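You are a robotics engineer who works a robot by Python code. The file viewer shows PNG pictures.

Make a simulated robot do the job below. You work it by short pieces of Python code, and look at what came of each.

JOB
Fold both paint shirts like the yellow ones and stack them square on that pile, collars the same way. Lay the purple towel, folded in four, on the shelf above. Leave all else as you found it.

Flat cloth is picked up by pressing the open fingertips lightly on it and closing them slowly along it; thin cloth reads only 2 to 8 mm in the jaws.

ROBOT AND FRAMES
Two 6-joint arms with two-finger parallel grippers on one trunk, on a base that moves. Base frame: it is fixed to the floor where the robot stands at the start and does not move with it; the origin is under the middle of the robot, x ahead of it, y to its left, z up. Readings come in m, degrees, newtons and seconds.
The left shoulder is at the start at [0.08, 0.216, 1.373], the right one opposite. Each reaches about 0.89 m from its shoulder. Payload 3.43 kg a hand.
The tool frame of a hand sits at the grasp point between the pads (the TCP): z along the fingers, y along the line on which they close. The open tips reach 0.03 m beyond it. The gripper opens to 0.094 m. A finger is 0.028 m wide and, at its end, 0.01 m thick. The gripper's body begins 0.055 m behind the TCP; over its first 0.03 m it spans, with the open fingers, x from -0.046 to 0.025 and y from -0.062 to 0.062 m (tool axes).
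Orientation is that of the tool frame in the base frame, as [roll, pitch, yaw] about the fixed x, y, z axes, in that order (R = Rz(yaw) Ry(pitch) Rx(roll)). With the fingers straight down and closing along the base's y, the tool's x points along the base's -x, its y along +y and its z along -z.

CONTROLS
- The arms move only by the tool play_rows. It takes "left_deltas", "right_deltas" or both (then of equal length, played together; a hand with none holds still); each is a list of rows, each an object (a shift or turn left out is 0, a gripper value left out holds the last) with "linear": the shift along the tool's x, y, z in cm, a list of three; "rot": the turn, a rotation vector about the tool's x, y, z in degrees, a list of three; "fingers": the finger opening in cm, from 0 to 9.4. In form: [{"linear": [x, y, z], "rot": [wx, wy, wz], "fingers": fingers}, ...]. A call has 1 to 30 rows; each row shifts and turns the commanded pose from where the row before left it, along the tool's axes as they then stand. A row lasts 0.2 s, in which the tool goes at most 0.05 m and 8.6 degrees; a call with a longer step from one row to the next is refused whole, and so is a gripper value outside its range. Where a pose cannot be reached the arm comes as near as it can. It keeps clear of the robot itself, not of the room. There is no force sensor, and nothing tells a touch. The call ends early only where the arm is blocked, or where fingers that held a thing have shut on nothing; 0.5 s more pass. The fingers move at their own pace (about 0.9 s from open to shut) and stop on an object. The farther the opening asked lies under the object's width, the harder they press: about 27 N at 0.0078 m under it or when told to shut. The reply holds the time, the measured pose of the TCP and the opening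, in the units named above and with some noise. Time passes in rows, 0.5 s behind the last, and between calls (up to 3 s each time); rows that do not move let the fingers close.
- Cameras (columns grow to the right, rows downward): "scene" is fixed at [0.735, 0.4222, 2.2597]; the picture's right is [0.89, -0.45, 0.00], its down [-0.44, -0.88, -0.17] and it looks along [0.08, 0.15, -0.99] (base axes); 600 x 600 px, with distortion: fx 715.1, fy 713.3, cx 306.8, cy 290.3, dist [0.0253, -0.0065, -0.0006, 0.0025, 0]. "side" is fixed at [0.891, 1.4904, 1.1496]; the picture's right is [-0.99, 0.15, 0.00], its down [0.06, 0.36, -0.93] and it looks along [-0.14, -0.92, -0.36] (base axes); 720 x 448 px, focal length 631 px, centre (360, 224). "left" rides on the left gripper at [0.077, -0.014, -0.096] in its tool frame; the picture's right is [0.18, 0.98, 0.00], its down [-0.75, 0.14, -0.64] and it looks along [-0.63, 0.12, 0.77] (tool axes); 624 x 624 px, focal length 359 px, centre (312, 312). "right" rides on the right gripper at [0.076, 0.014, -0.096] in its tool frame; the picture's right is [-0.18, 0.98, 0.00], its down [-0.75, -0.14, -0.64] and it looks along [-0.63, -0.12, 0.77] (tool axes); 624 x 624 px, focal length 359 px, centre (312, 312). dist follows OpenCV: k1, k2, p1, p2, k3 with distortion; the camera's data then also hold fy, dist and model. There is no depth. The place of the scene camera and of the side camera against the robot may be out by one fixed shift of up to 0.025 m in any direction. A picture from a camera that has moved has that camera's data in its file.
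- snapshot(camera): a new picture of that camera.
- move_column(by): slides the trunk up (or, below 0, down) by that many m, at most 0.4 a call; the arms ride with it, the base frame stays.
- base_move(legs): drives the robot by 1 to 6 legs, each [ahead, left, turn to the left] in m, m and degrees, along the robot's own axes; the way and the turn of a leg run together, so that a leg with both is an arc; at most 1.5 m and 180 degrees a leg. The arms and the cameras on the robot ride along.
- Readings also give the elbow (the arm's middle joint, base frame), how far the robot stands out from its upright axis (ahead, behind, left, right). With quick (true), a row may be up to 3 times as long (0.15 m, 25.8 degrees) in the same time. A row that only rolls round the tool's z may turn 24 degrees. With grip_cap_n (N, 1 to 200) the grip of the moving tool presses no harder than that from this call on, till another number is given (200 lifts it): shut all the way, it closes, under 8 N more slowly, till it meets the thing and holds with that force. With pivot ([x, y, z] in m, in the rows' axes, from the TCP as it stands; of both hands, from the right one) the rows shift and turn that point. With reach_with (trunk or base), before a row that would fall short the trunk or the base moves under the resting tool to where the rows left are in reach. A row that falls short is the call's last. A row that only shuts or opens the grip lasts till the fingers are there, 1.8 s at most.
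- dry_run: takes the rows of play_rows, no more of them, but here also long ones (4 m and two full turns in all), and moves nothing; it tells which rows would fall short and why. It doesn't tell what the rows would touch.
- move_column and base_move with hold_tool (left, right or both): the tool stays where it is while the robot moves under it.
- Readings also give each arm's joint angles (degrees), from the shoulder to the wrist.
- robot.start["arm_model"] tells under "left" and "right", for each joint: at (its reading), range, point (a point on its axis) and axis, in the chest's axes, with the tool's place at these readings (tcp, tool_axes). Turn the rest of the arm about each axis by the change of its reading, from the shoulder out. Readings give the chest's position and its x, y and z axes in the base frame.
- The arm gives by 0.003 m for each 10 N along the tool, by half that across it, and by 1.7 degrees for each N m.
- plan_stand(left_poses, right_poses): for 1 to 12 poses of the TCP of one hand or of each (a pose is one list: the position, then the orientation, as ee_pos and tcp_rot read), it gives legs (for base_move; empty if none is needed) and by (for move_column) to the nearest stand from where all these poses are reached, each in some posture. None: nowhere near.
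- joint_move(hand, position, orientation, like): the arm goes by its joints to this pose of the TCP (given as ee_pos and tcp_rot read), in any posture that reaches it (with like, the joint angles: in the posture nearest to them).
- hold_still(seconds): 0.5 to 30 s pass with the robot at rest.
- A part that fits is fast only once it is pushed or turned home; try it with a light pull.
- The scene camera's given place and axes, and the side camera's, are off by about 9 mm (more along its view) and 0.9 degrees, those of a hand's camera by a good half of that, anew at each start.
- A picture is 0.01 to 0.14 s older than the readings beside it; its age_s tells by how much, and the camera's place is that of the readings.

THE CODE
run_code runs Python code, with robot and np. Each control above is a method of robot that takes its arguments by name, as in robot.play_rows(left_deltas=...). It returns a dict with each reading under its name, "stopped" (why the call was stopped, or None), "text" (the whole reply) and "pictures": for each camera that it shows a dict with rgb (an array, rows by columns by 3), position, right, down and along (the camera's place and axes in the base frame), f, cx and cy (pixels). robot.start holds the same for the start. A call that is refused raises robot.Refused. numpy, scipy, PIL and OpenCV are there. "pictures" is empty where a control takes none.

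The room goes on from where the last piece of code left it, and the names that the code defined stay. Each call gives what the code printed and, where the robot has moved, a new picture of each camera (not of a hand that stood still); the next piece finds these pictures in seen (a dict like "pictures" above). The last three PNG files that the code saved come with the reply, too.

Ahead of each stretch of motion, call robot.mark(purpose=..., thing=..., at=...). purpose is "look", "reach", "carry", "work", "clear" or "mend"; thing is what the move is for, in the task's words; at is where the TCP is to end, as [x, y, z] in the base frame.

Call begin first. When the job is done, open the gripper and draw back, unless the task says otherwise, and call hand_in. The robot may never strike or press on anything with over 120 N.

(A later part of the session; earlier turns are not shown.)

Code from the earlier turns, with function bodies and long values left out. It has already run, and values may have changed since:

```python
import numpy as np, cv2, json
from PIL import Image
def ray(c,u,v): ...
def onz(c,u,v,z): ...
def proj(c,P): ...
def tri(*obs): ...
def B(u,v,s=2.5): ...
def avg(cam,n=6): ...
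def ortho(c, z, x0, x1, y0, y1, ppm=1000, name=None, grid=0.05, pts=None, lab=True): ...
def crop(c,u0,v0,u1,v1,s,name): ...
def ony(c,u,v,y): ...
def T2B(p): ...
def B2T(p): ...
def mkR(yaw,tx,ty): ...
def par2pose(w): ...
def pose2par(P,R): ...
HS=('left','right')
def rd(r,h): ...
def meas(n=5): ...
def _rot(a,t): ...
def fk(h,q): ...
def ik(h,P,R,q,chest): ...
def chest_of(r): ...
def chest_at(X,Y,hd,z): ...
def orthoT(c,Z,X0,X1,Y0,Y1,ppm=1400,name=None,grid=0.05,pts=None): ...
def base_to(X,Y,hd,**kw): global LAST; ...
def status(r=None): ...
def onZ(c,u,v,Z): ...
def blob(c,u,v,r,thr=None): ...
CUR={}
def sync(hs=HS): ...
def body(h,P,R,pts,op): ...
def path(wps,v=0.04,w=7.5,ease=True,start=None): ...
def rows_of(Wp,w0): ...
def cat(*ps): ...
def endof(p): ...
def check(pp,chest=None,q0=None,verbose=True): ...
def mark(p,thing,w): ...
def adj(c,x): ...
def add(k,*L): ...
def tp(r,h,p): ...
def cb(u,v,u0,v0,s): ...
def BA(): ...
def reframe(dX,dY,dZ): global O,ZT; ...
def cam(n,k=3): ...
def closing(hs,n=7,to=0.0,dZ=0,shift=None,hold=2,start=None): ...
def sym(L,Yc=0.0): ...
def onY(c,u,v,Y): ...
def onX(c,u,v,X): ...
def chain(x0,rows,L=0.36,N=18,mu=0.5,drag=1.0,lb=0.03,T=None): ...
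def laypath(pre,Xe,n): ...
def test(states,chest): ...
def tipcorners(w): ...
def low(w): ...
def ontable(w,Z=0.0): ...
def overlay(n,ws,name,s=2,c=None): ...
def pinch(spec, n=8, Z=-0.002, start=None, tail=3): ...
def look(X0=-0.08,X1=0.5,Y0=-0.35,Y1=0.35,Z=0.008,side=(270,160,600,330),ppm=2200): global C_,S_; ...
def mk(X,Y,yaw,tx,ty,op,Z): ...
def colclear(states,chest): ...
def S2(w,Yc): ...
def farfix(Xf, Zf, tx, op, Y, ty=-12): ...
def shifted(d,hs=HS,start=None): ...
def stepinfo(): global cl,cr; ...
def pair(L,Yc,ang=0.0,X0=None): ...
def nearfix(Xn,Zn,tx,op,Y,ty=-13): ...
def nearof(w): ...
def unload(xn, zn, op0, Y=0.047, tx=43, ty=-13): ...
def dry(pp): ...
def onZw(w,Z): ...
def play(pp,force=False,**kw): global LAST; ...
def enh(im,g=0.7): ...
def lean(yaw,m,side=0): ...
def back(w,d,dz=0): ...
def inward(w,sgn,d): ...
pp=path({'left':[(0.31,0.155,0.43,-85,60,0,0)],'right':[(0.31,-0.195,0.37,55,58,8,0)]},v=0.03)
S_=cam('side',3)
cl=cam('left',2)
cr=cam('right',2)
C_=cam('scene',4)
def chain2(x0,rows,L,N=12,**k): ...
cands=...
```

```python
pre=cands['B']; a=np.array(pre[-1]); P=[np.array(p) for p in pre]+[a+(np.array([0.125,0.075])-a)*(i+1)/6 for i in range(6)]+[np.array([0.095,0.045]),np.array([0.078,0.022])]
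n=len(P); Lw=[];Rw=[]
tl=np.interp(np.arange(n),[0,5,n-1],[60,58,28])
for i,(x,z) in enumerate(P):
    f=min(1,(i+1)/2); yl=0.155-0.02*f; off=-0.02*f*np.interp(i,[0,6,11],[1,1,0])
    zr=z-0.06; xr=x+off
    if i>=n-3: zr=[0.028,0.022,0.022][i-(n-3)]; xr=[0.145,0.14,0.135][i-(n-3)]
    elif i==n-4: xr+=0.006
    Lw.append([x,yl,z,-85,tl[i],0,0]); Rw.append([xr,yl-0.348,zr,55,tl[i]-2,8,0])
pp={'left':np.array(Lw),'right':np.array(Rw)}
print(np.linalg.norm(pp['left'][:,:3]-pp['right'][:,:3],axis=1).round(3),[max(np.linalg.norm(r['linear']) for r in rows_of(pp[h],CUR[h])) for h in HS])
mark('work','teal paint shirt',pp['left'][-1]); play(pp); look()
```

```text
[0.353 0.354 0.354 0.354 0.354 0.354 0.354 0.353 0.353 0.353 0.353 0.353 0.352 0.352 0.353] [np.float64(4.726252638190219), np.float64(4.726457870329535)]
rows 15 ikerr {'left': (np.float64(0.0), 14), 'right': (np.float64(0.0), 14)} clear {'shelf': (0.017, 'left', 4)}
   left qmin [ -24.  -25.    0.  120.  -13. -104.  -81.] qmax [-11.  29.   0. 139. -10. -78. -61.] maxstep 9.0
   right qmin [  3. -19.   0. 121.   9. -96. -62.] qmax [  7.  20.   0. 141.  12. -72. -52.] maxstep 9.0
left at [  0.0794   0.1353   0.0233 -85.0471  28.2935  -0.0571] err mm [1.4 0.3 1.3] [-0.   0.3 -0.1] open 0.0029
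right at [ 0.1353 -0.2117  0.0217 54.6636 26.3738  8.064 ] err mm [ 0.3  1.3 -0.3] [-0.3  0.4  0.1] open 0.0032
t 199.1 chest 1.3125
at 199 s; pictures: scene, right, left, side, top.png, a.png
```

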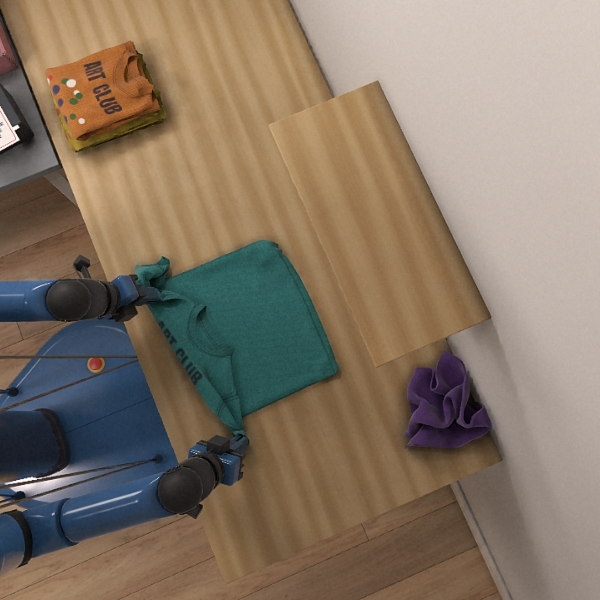

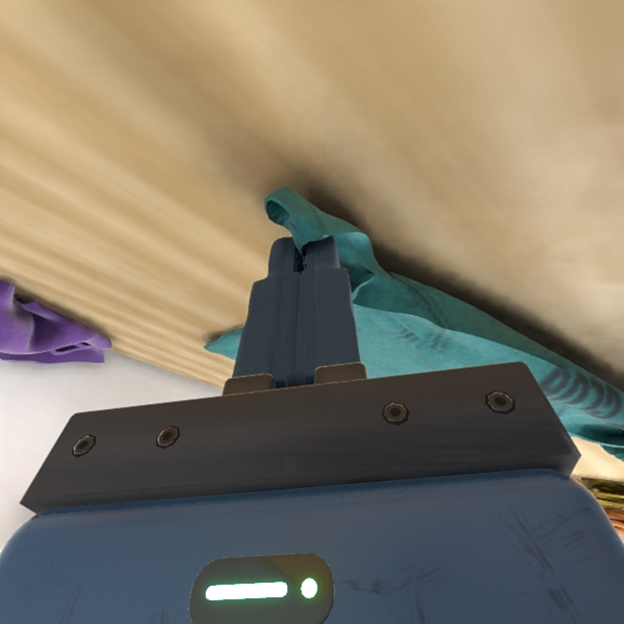

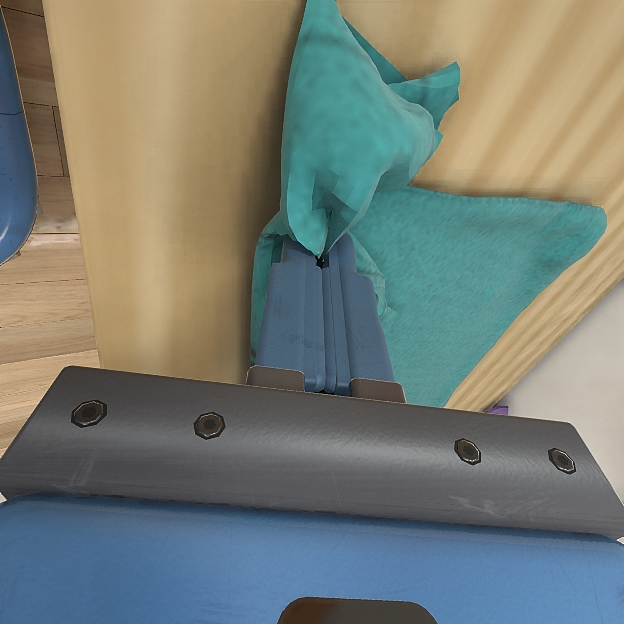

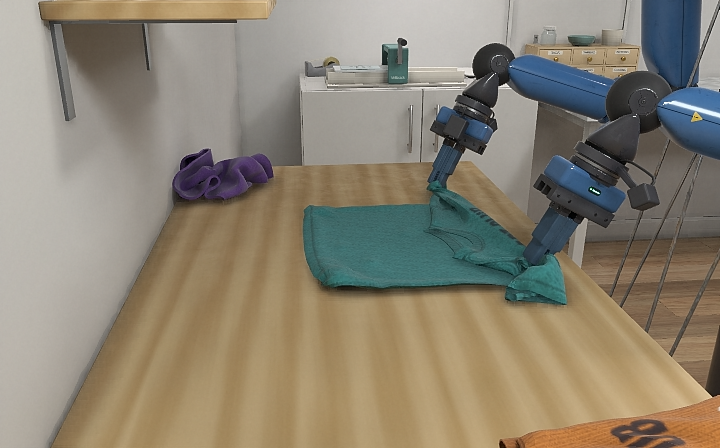

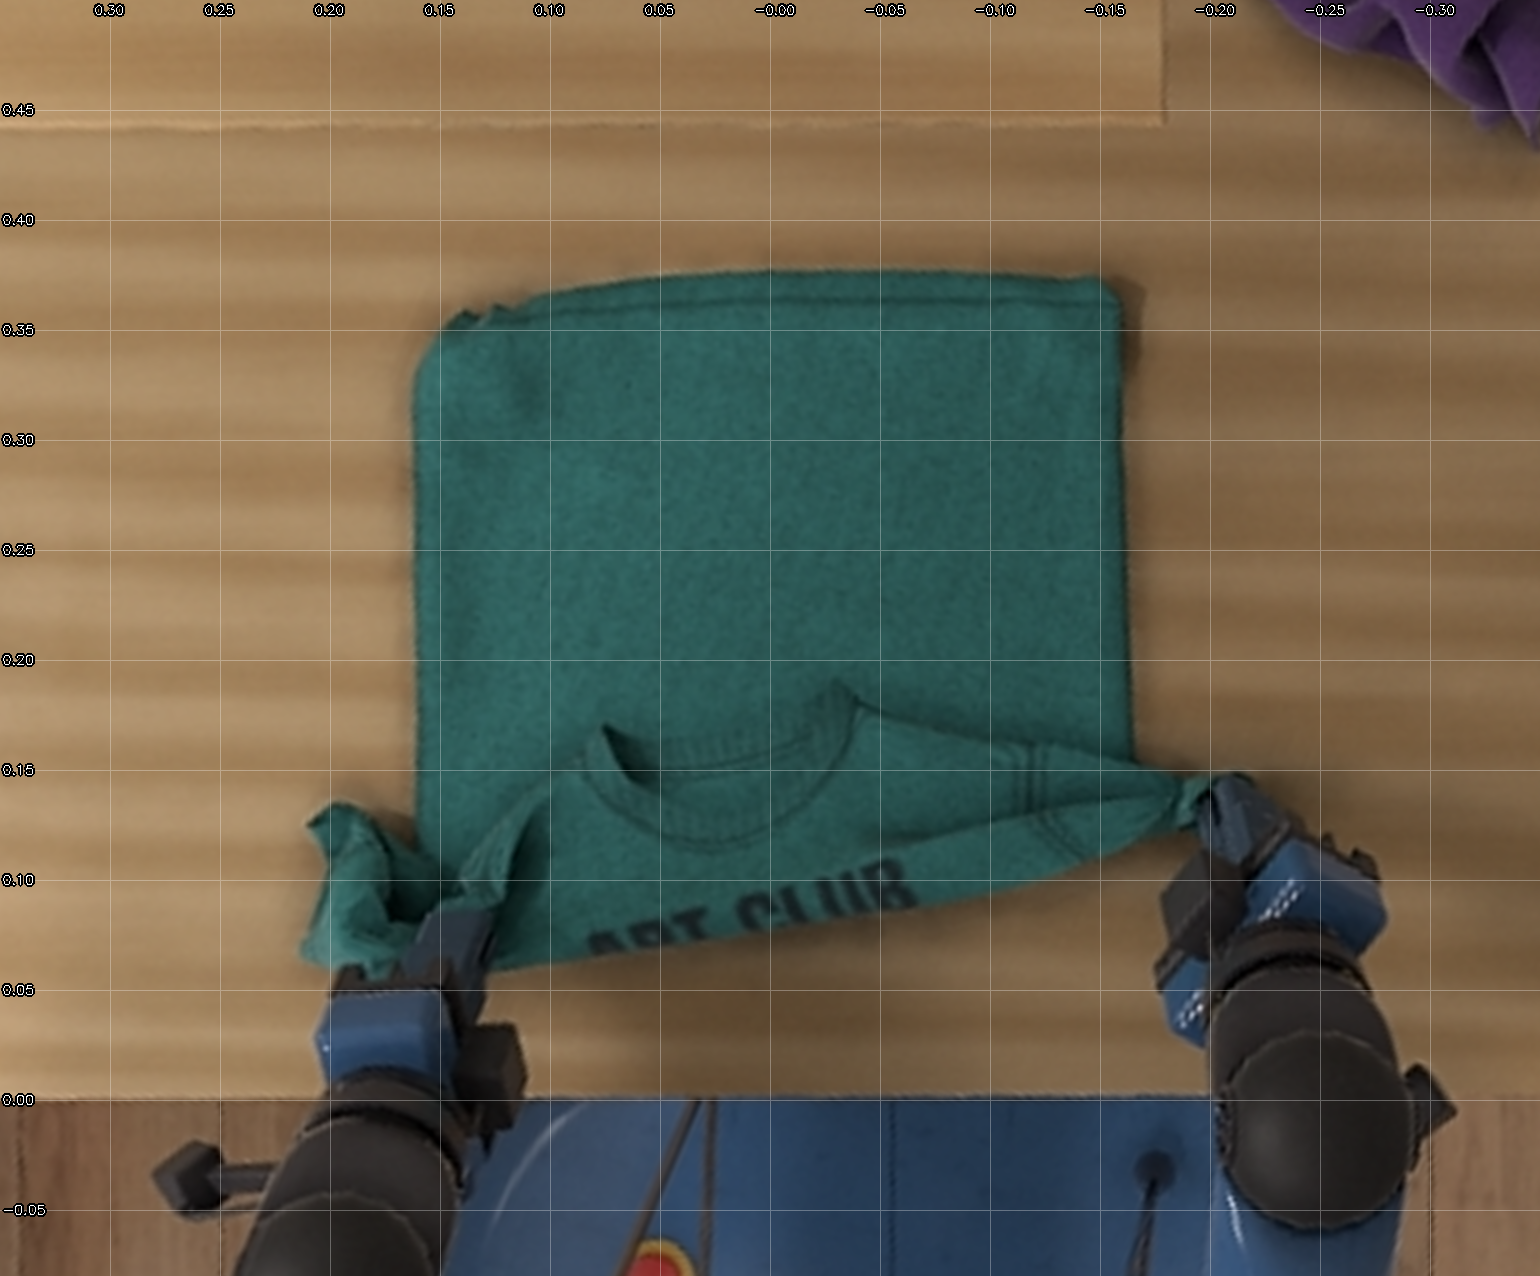

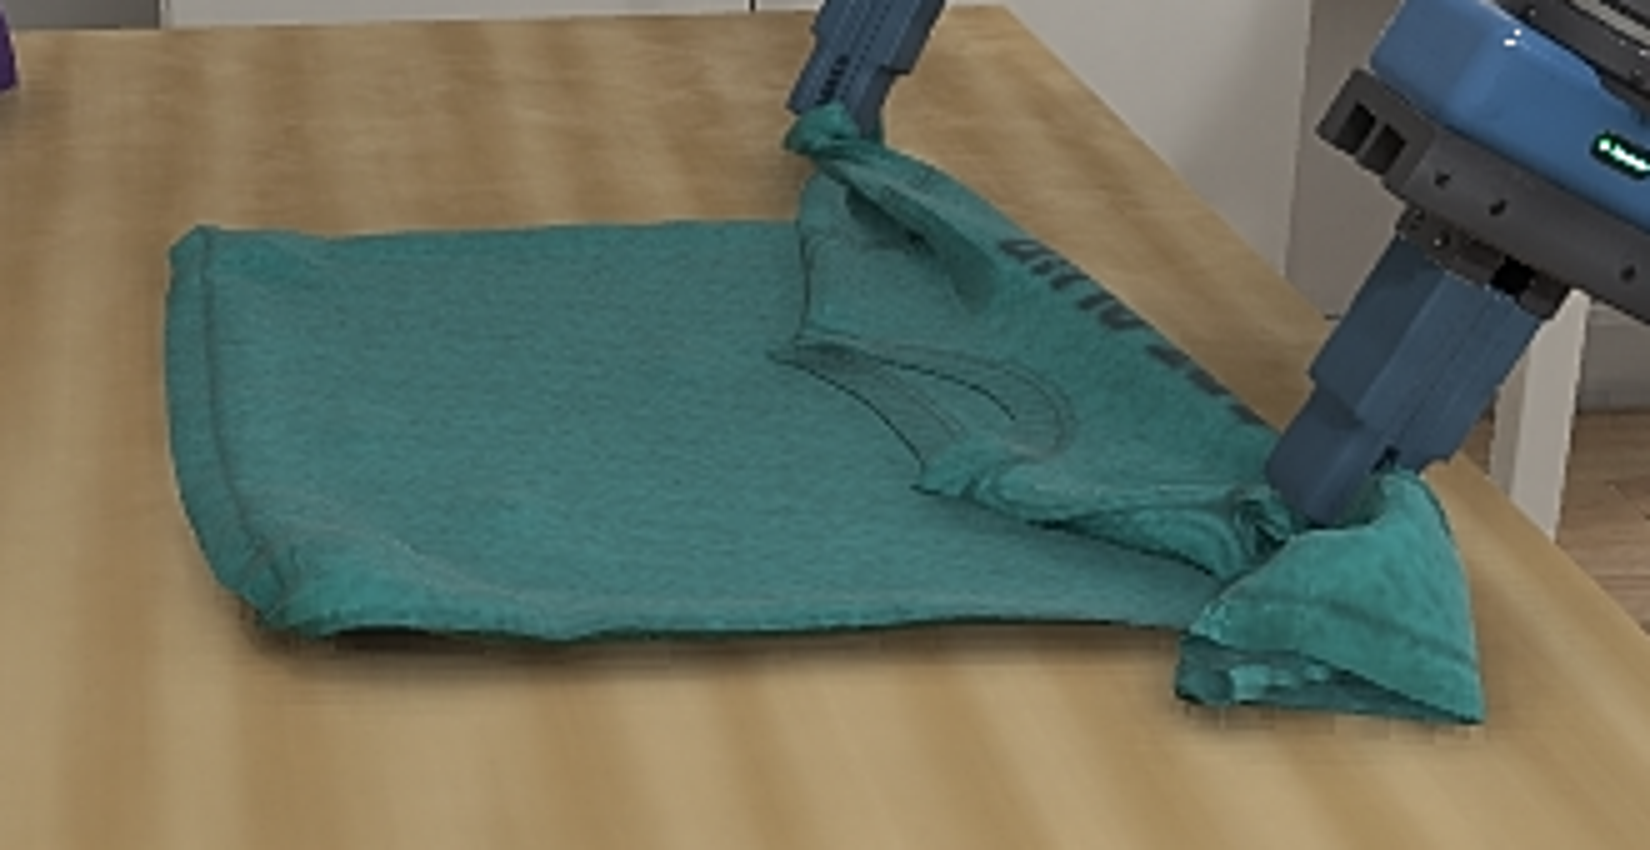

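```python
p1=path({'left':[(0.076,0.137,0.022,-85,28,0,0),(0.062,0.16,0.02,-85,30,-3,0),(0.058,0.163,0.026,-85,30,-3,0.024),(0.05,0.165,0.065,-85,26,-3,0.034)],
         'right':[(0.135,-0.214,0.022,55,26,8,0.022),(0.133,-0.222,0.03,55,26,8,0.028),(0.128,-0.222,0.05,60,22,8,0.032),(0.13,-0.19,0.07,68,16,6,0.038)]},v=[0.0012,0.01,0.004,0.022],ease=False)
p2=path({'left':[(0.11,0.125,0.075,-75,14,-4,0.042),(0.15,0.092,0.05,-65,4,-4,0.045)],'right':[(0.145,-0.13,0.068,78,9,4,0.042),(0.16,-0.075,0.05,82,3,4,0.045)]},v=0.035,start=endof(p1))
check(cat(p1,p2))
mark('clear','teal paint shirt',p1['left'][-1]); play(p1)
mark('reach','teal paint shirt',p2['left'][-1]); play(p2); look()
```

```text
rows 19 ikerr {'left': (np.float64(0.0001), 5), 'right': (np.float64(0.0001), 10)} clear {}
   left qmin [ -24.  -32.    0.  113.  -11. -112.  -72.] qmax [-14.   4.   0. 140.   3. -70. -47.] maxstep 9.0
   right qmin [ -19.  -16.    0.  109.    2. -112.  -66.] qmax [  9.   7.   0. 128.  12. -82. -61.] maxstep 7.0
rows 13 ikerr {'left': (np.float64(0.0001), 5), 'right': (np.float64(0.0001), 10)} clear {}
   left qmin [-24. -32.   0. 129. -11. -85. -72.] qmax [-14. -25.   0. 140.  -3. -70. -61.] maxstep 9.0
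   right qmin [  -0.  -16.    0.  123.    6. -104.  -66.] qmax [  9.  -8.   0. 128.  12. -82. -61.] maxstep 7.0
left at [  0.0498   0.1663   0.0645 -84.6812  26.1082  -2.8683] err mm [-0.2  1.3 -0.5] [0.3 0.1 0.1] open 0.034
right at [ 0.1306 -0.1887  0.0702 67.9814 16.0966  5.5661] err mm [0.6 1.3 0.2] [-0.   0.1 -0.4] open 0.0382
t 202.5 chest 1.3125
rows 6 ikerr {'left': (np.float64(0.0), 5), 'right': (np.float64(0.0), 5)} clear {}
   left qmin [ -17.  -25.    0.  113.   -3. -112.  -69.] qmax [-14.   4.   0. 139.   3. -90. -46.] maxstep 9.0
   right qmin [ -19.   -7.    0.  109.    2. -112.  -66.] qmax [  -3.    7.    0.  127.    5. -105.  -62.] maxstep 5.0
left at [  0.1497   0.093    0.05   -64.851    4.1907  -3.9994] err mm [-0.3  1.  -0. ] [0.1 0.2 0. ] open 0.0449
right at [ 0.1607 -0.0742  0.05   81.7561  3.0863  3.8991] err mm [0.7 0.8 0. ] [-0.2  0.1 -0.1] open 0.0441
t 204.2 chest 1.3126
at 204 s; pictures: scene, right, left, side, top.png, a.png
```

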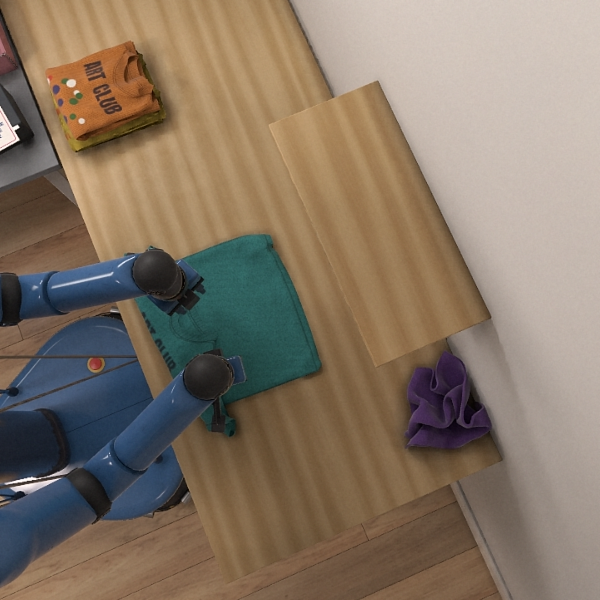

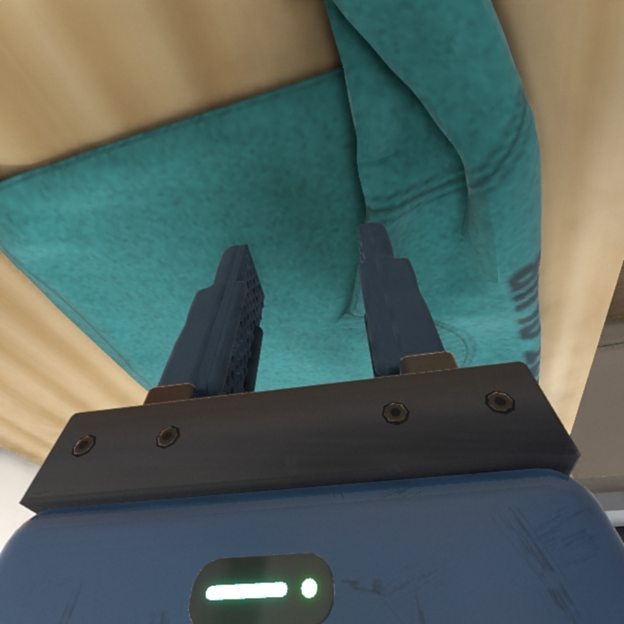

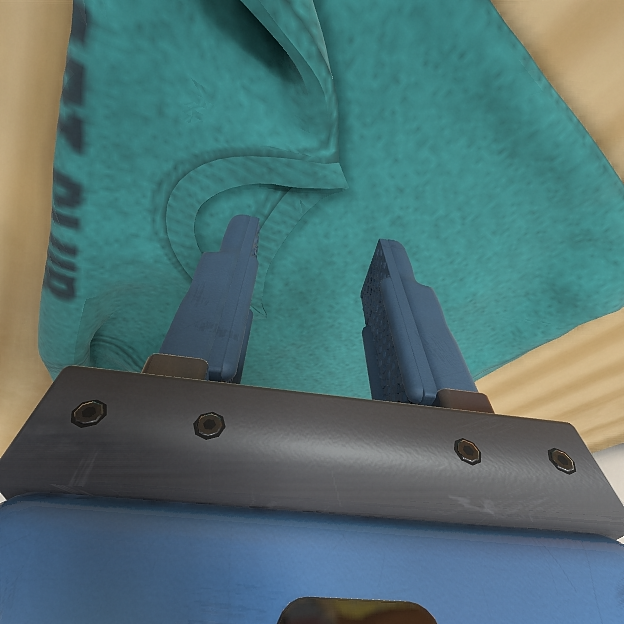

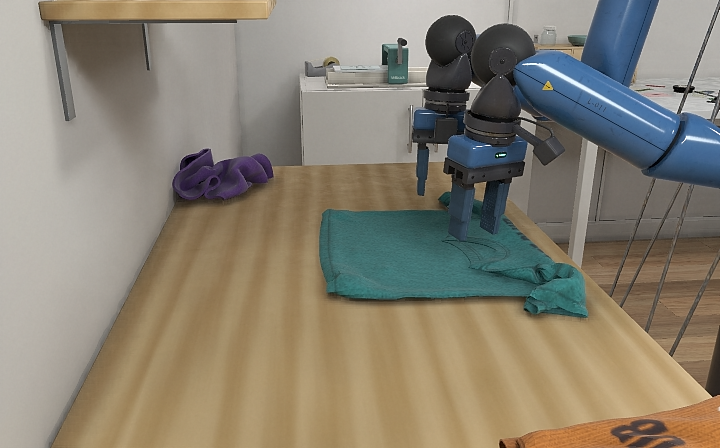

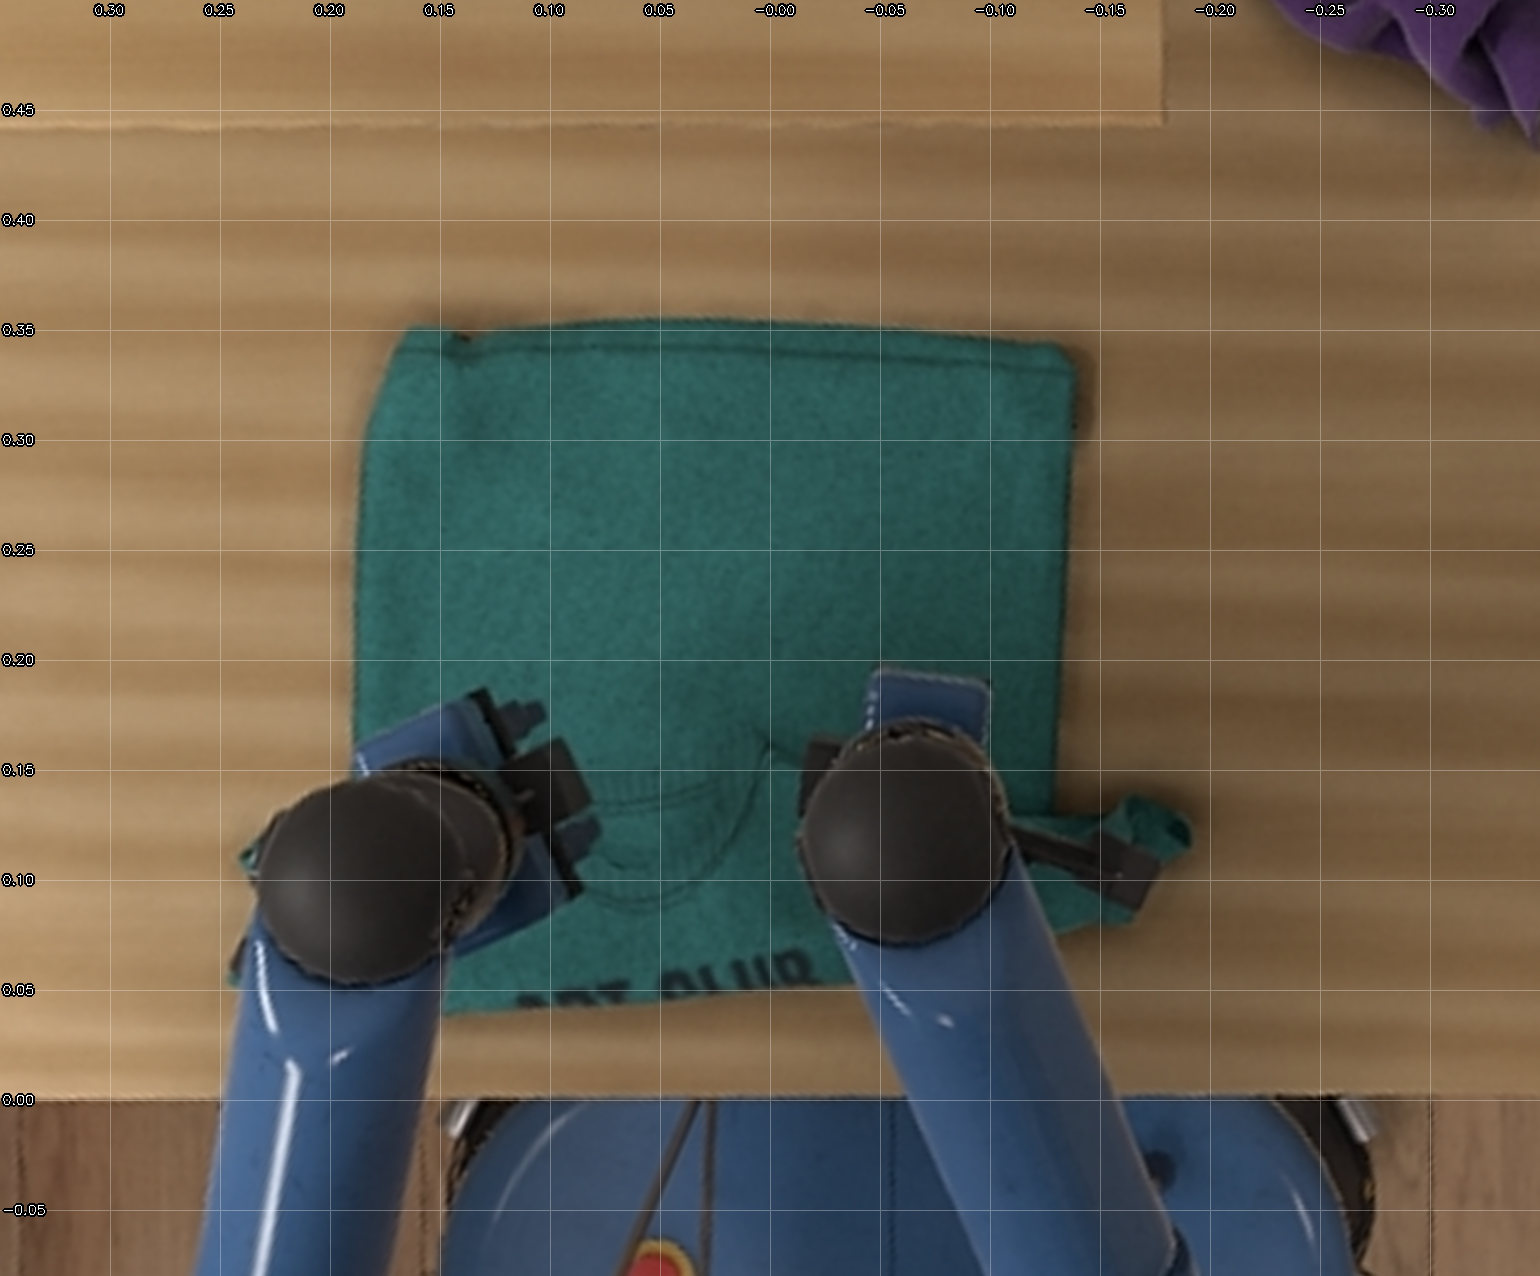

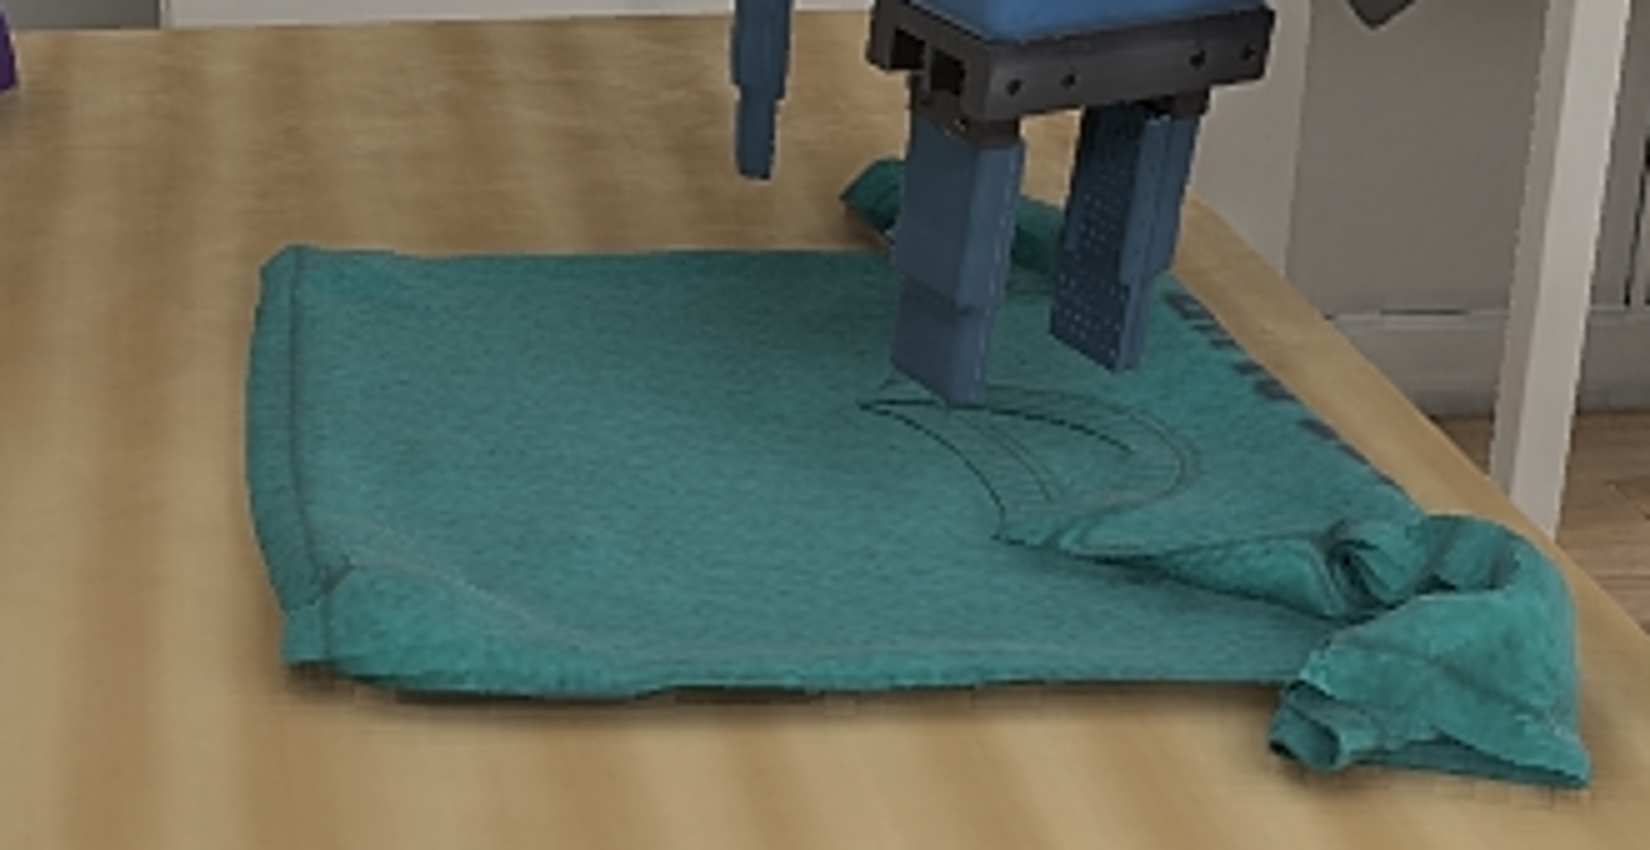

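```python
cl=cam('left',4); cr=cam('right',4)
a=orthoT(cl,0.012,0.0,0.22,0.02,0.27,3400,grid=0.025); b=orthoT(cr,0.01,0.0,0.22,-0.22,0.03,3400,grid=0.025)
Image.fromarray(enh(np.concatenate([a,b],1))).save('top.png')
print('left tip',B2T(tri((cl,346,187),(S_,*cb(995,538,270,160,5)))[0]),'right tip',B2T(tri((cr,339,318),(S_,*cb(860,405,270,160,5)))[0]))
crop(cl,120,0,420,260,4,'a.png'); crop(cr,280,0,580,330,4,'b.png')
```

```text
left tip [0.1577 0.11   0.0068] right tip [0.17   0.0077 0.0033]
at 204 s; pictures: top.png, a.png, b.png
```

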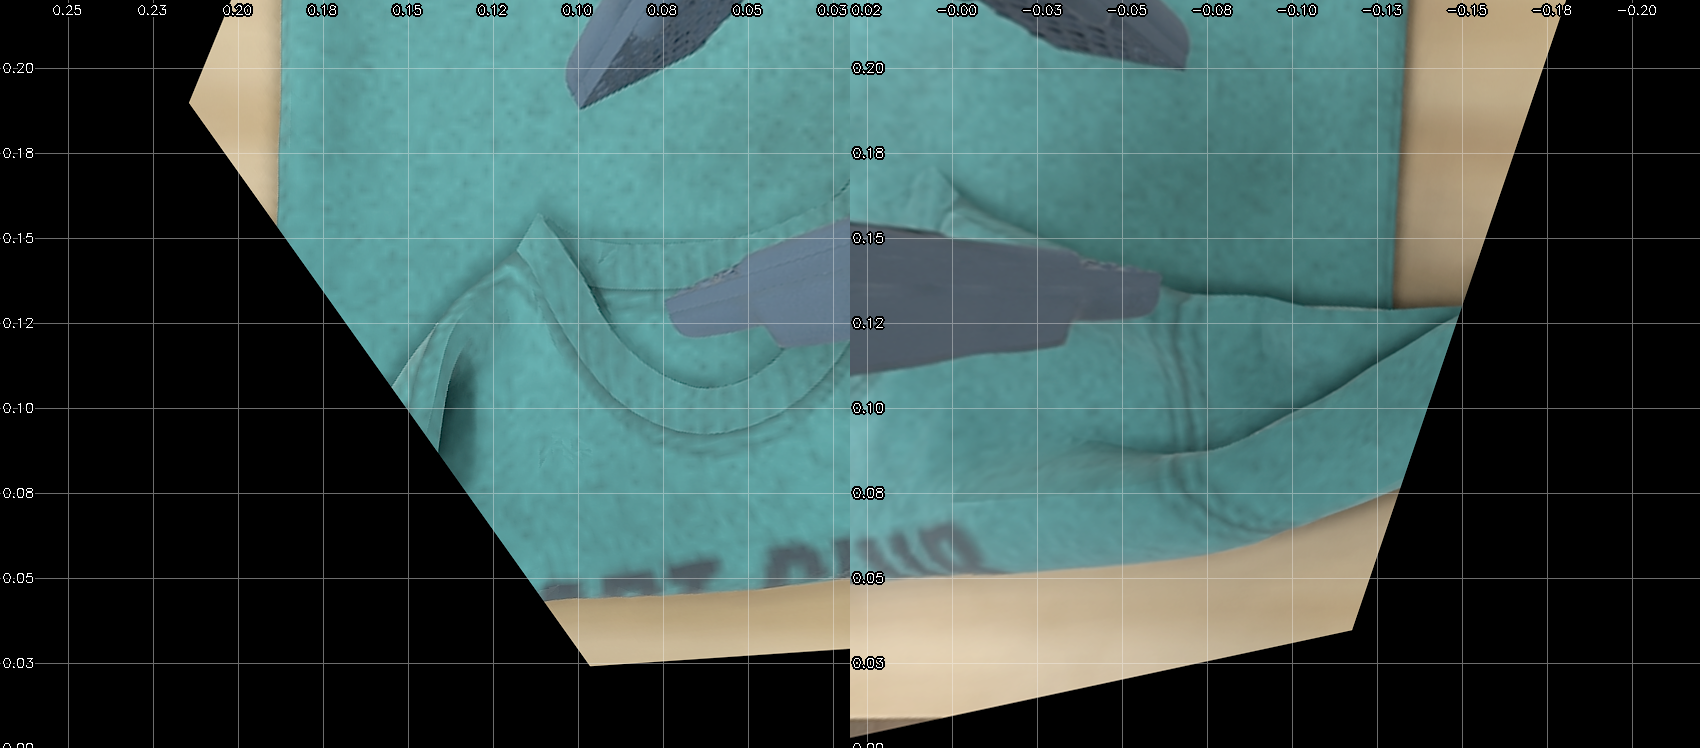

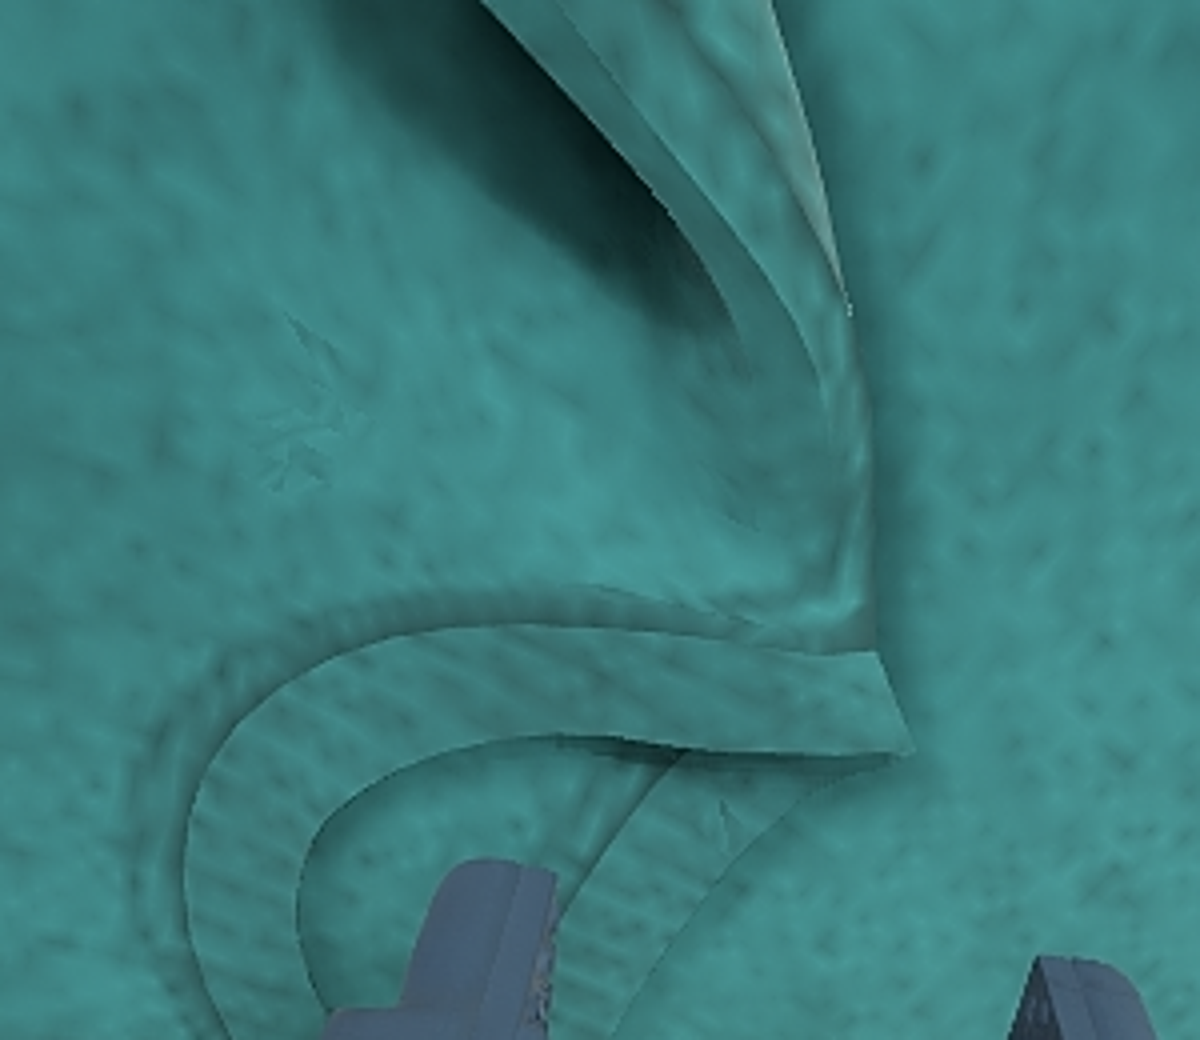

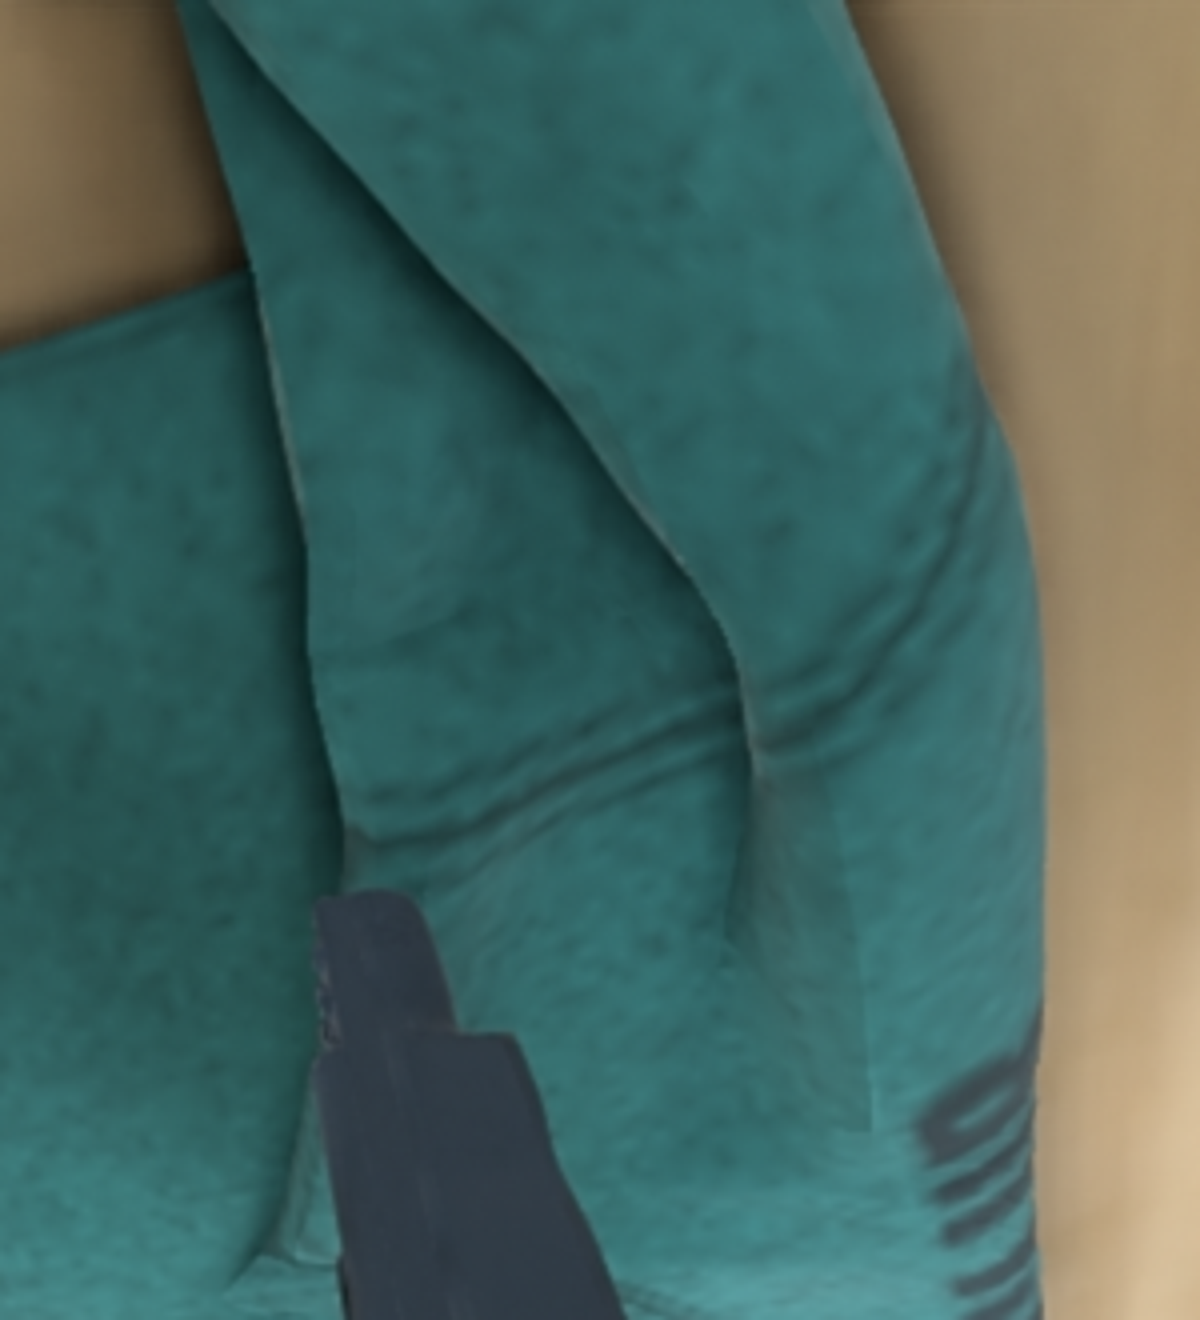

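```python
gl=ontable((0.106,0.143,0,-28,3,-3,0.04),0.0065); gr=ontable((0.1255,-0.06,0,78,1,1,0.036),0.004)
overlay('left',[gl],'a.png',c=cl); overlay('right',[gr],'b.png',c=cr)
p1=path({'left':[gl+[0,0,0.03,-6,2,0,0],gl+[0,0,0.008,0,0,0,0],gl],'right':[gr+[0.003,0,0.028,0,1,1,0],gr+[0,0,0.008,0,0,0,0],gr]},v=[0.025,0.015,0.006]); play(p1)
```

```text
rows 9 ikerr {'left': (np.float64(0.0002), 0), 'right': (np.float64(0.0002), 1)} clear {}
   left qmin [ -16.   -6.    0.  115.    2. -112.  -43.] qmax [ -11.    2.    0.  121.    3. -106.  -16.] maxstep 6.0
   right qmin [ -25.    3.    0.  106.    1. -112.  -61.] qmax [ -20.    6.    0.  111.    3. -107.  -54.] maxstep 2.0
left at [  0.106    0.144    0.0079 -27.8977   2.7931  -3.0604] err mm [ 0.   1.  -0.2] [ 0.1 -0.2 -0.1] open 0.0399
right at [ 0.1258 -0.0591  0.0053 77.7398  1.1554  1.0793] err mm [0.3 0.9 0.7] [-0.3  0.2  0.1] open 0.0351
t 206.8 chest 1.3125
at 207 s; pictures: scene, right, left, side, a.png, b.png
```

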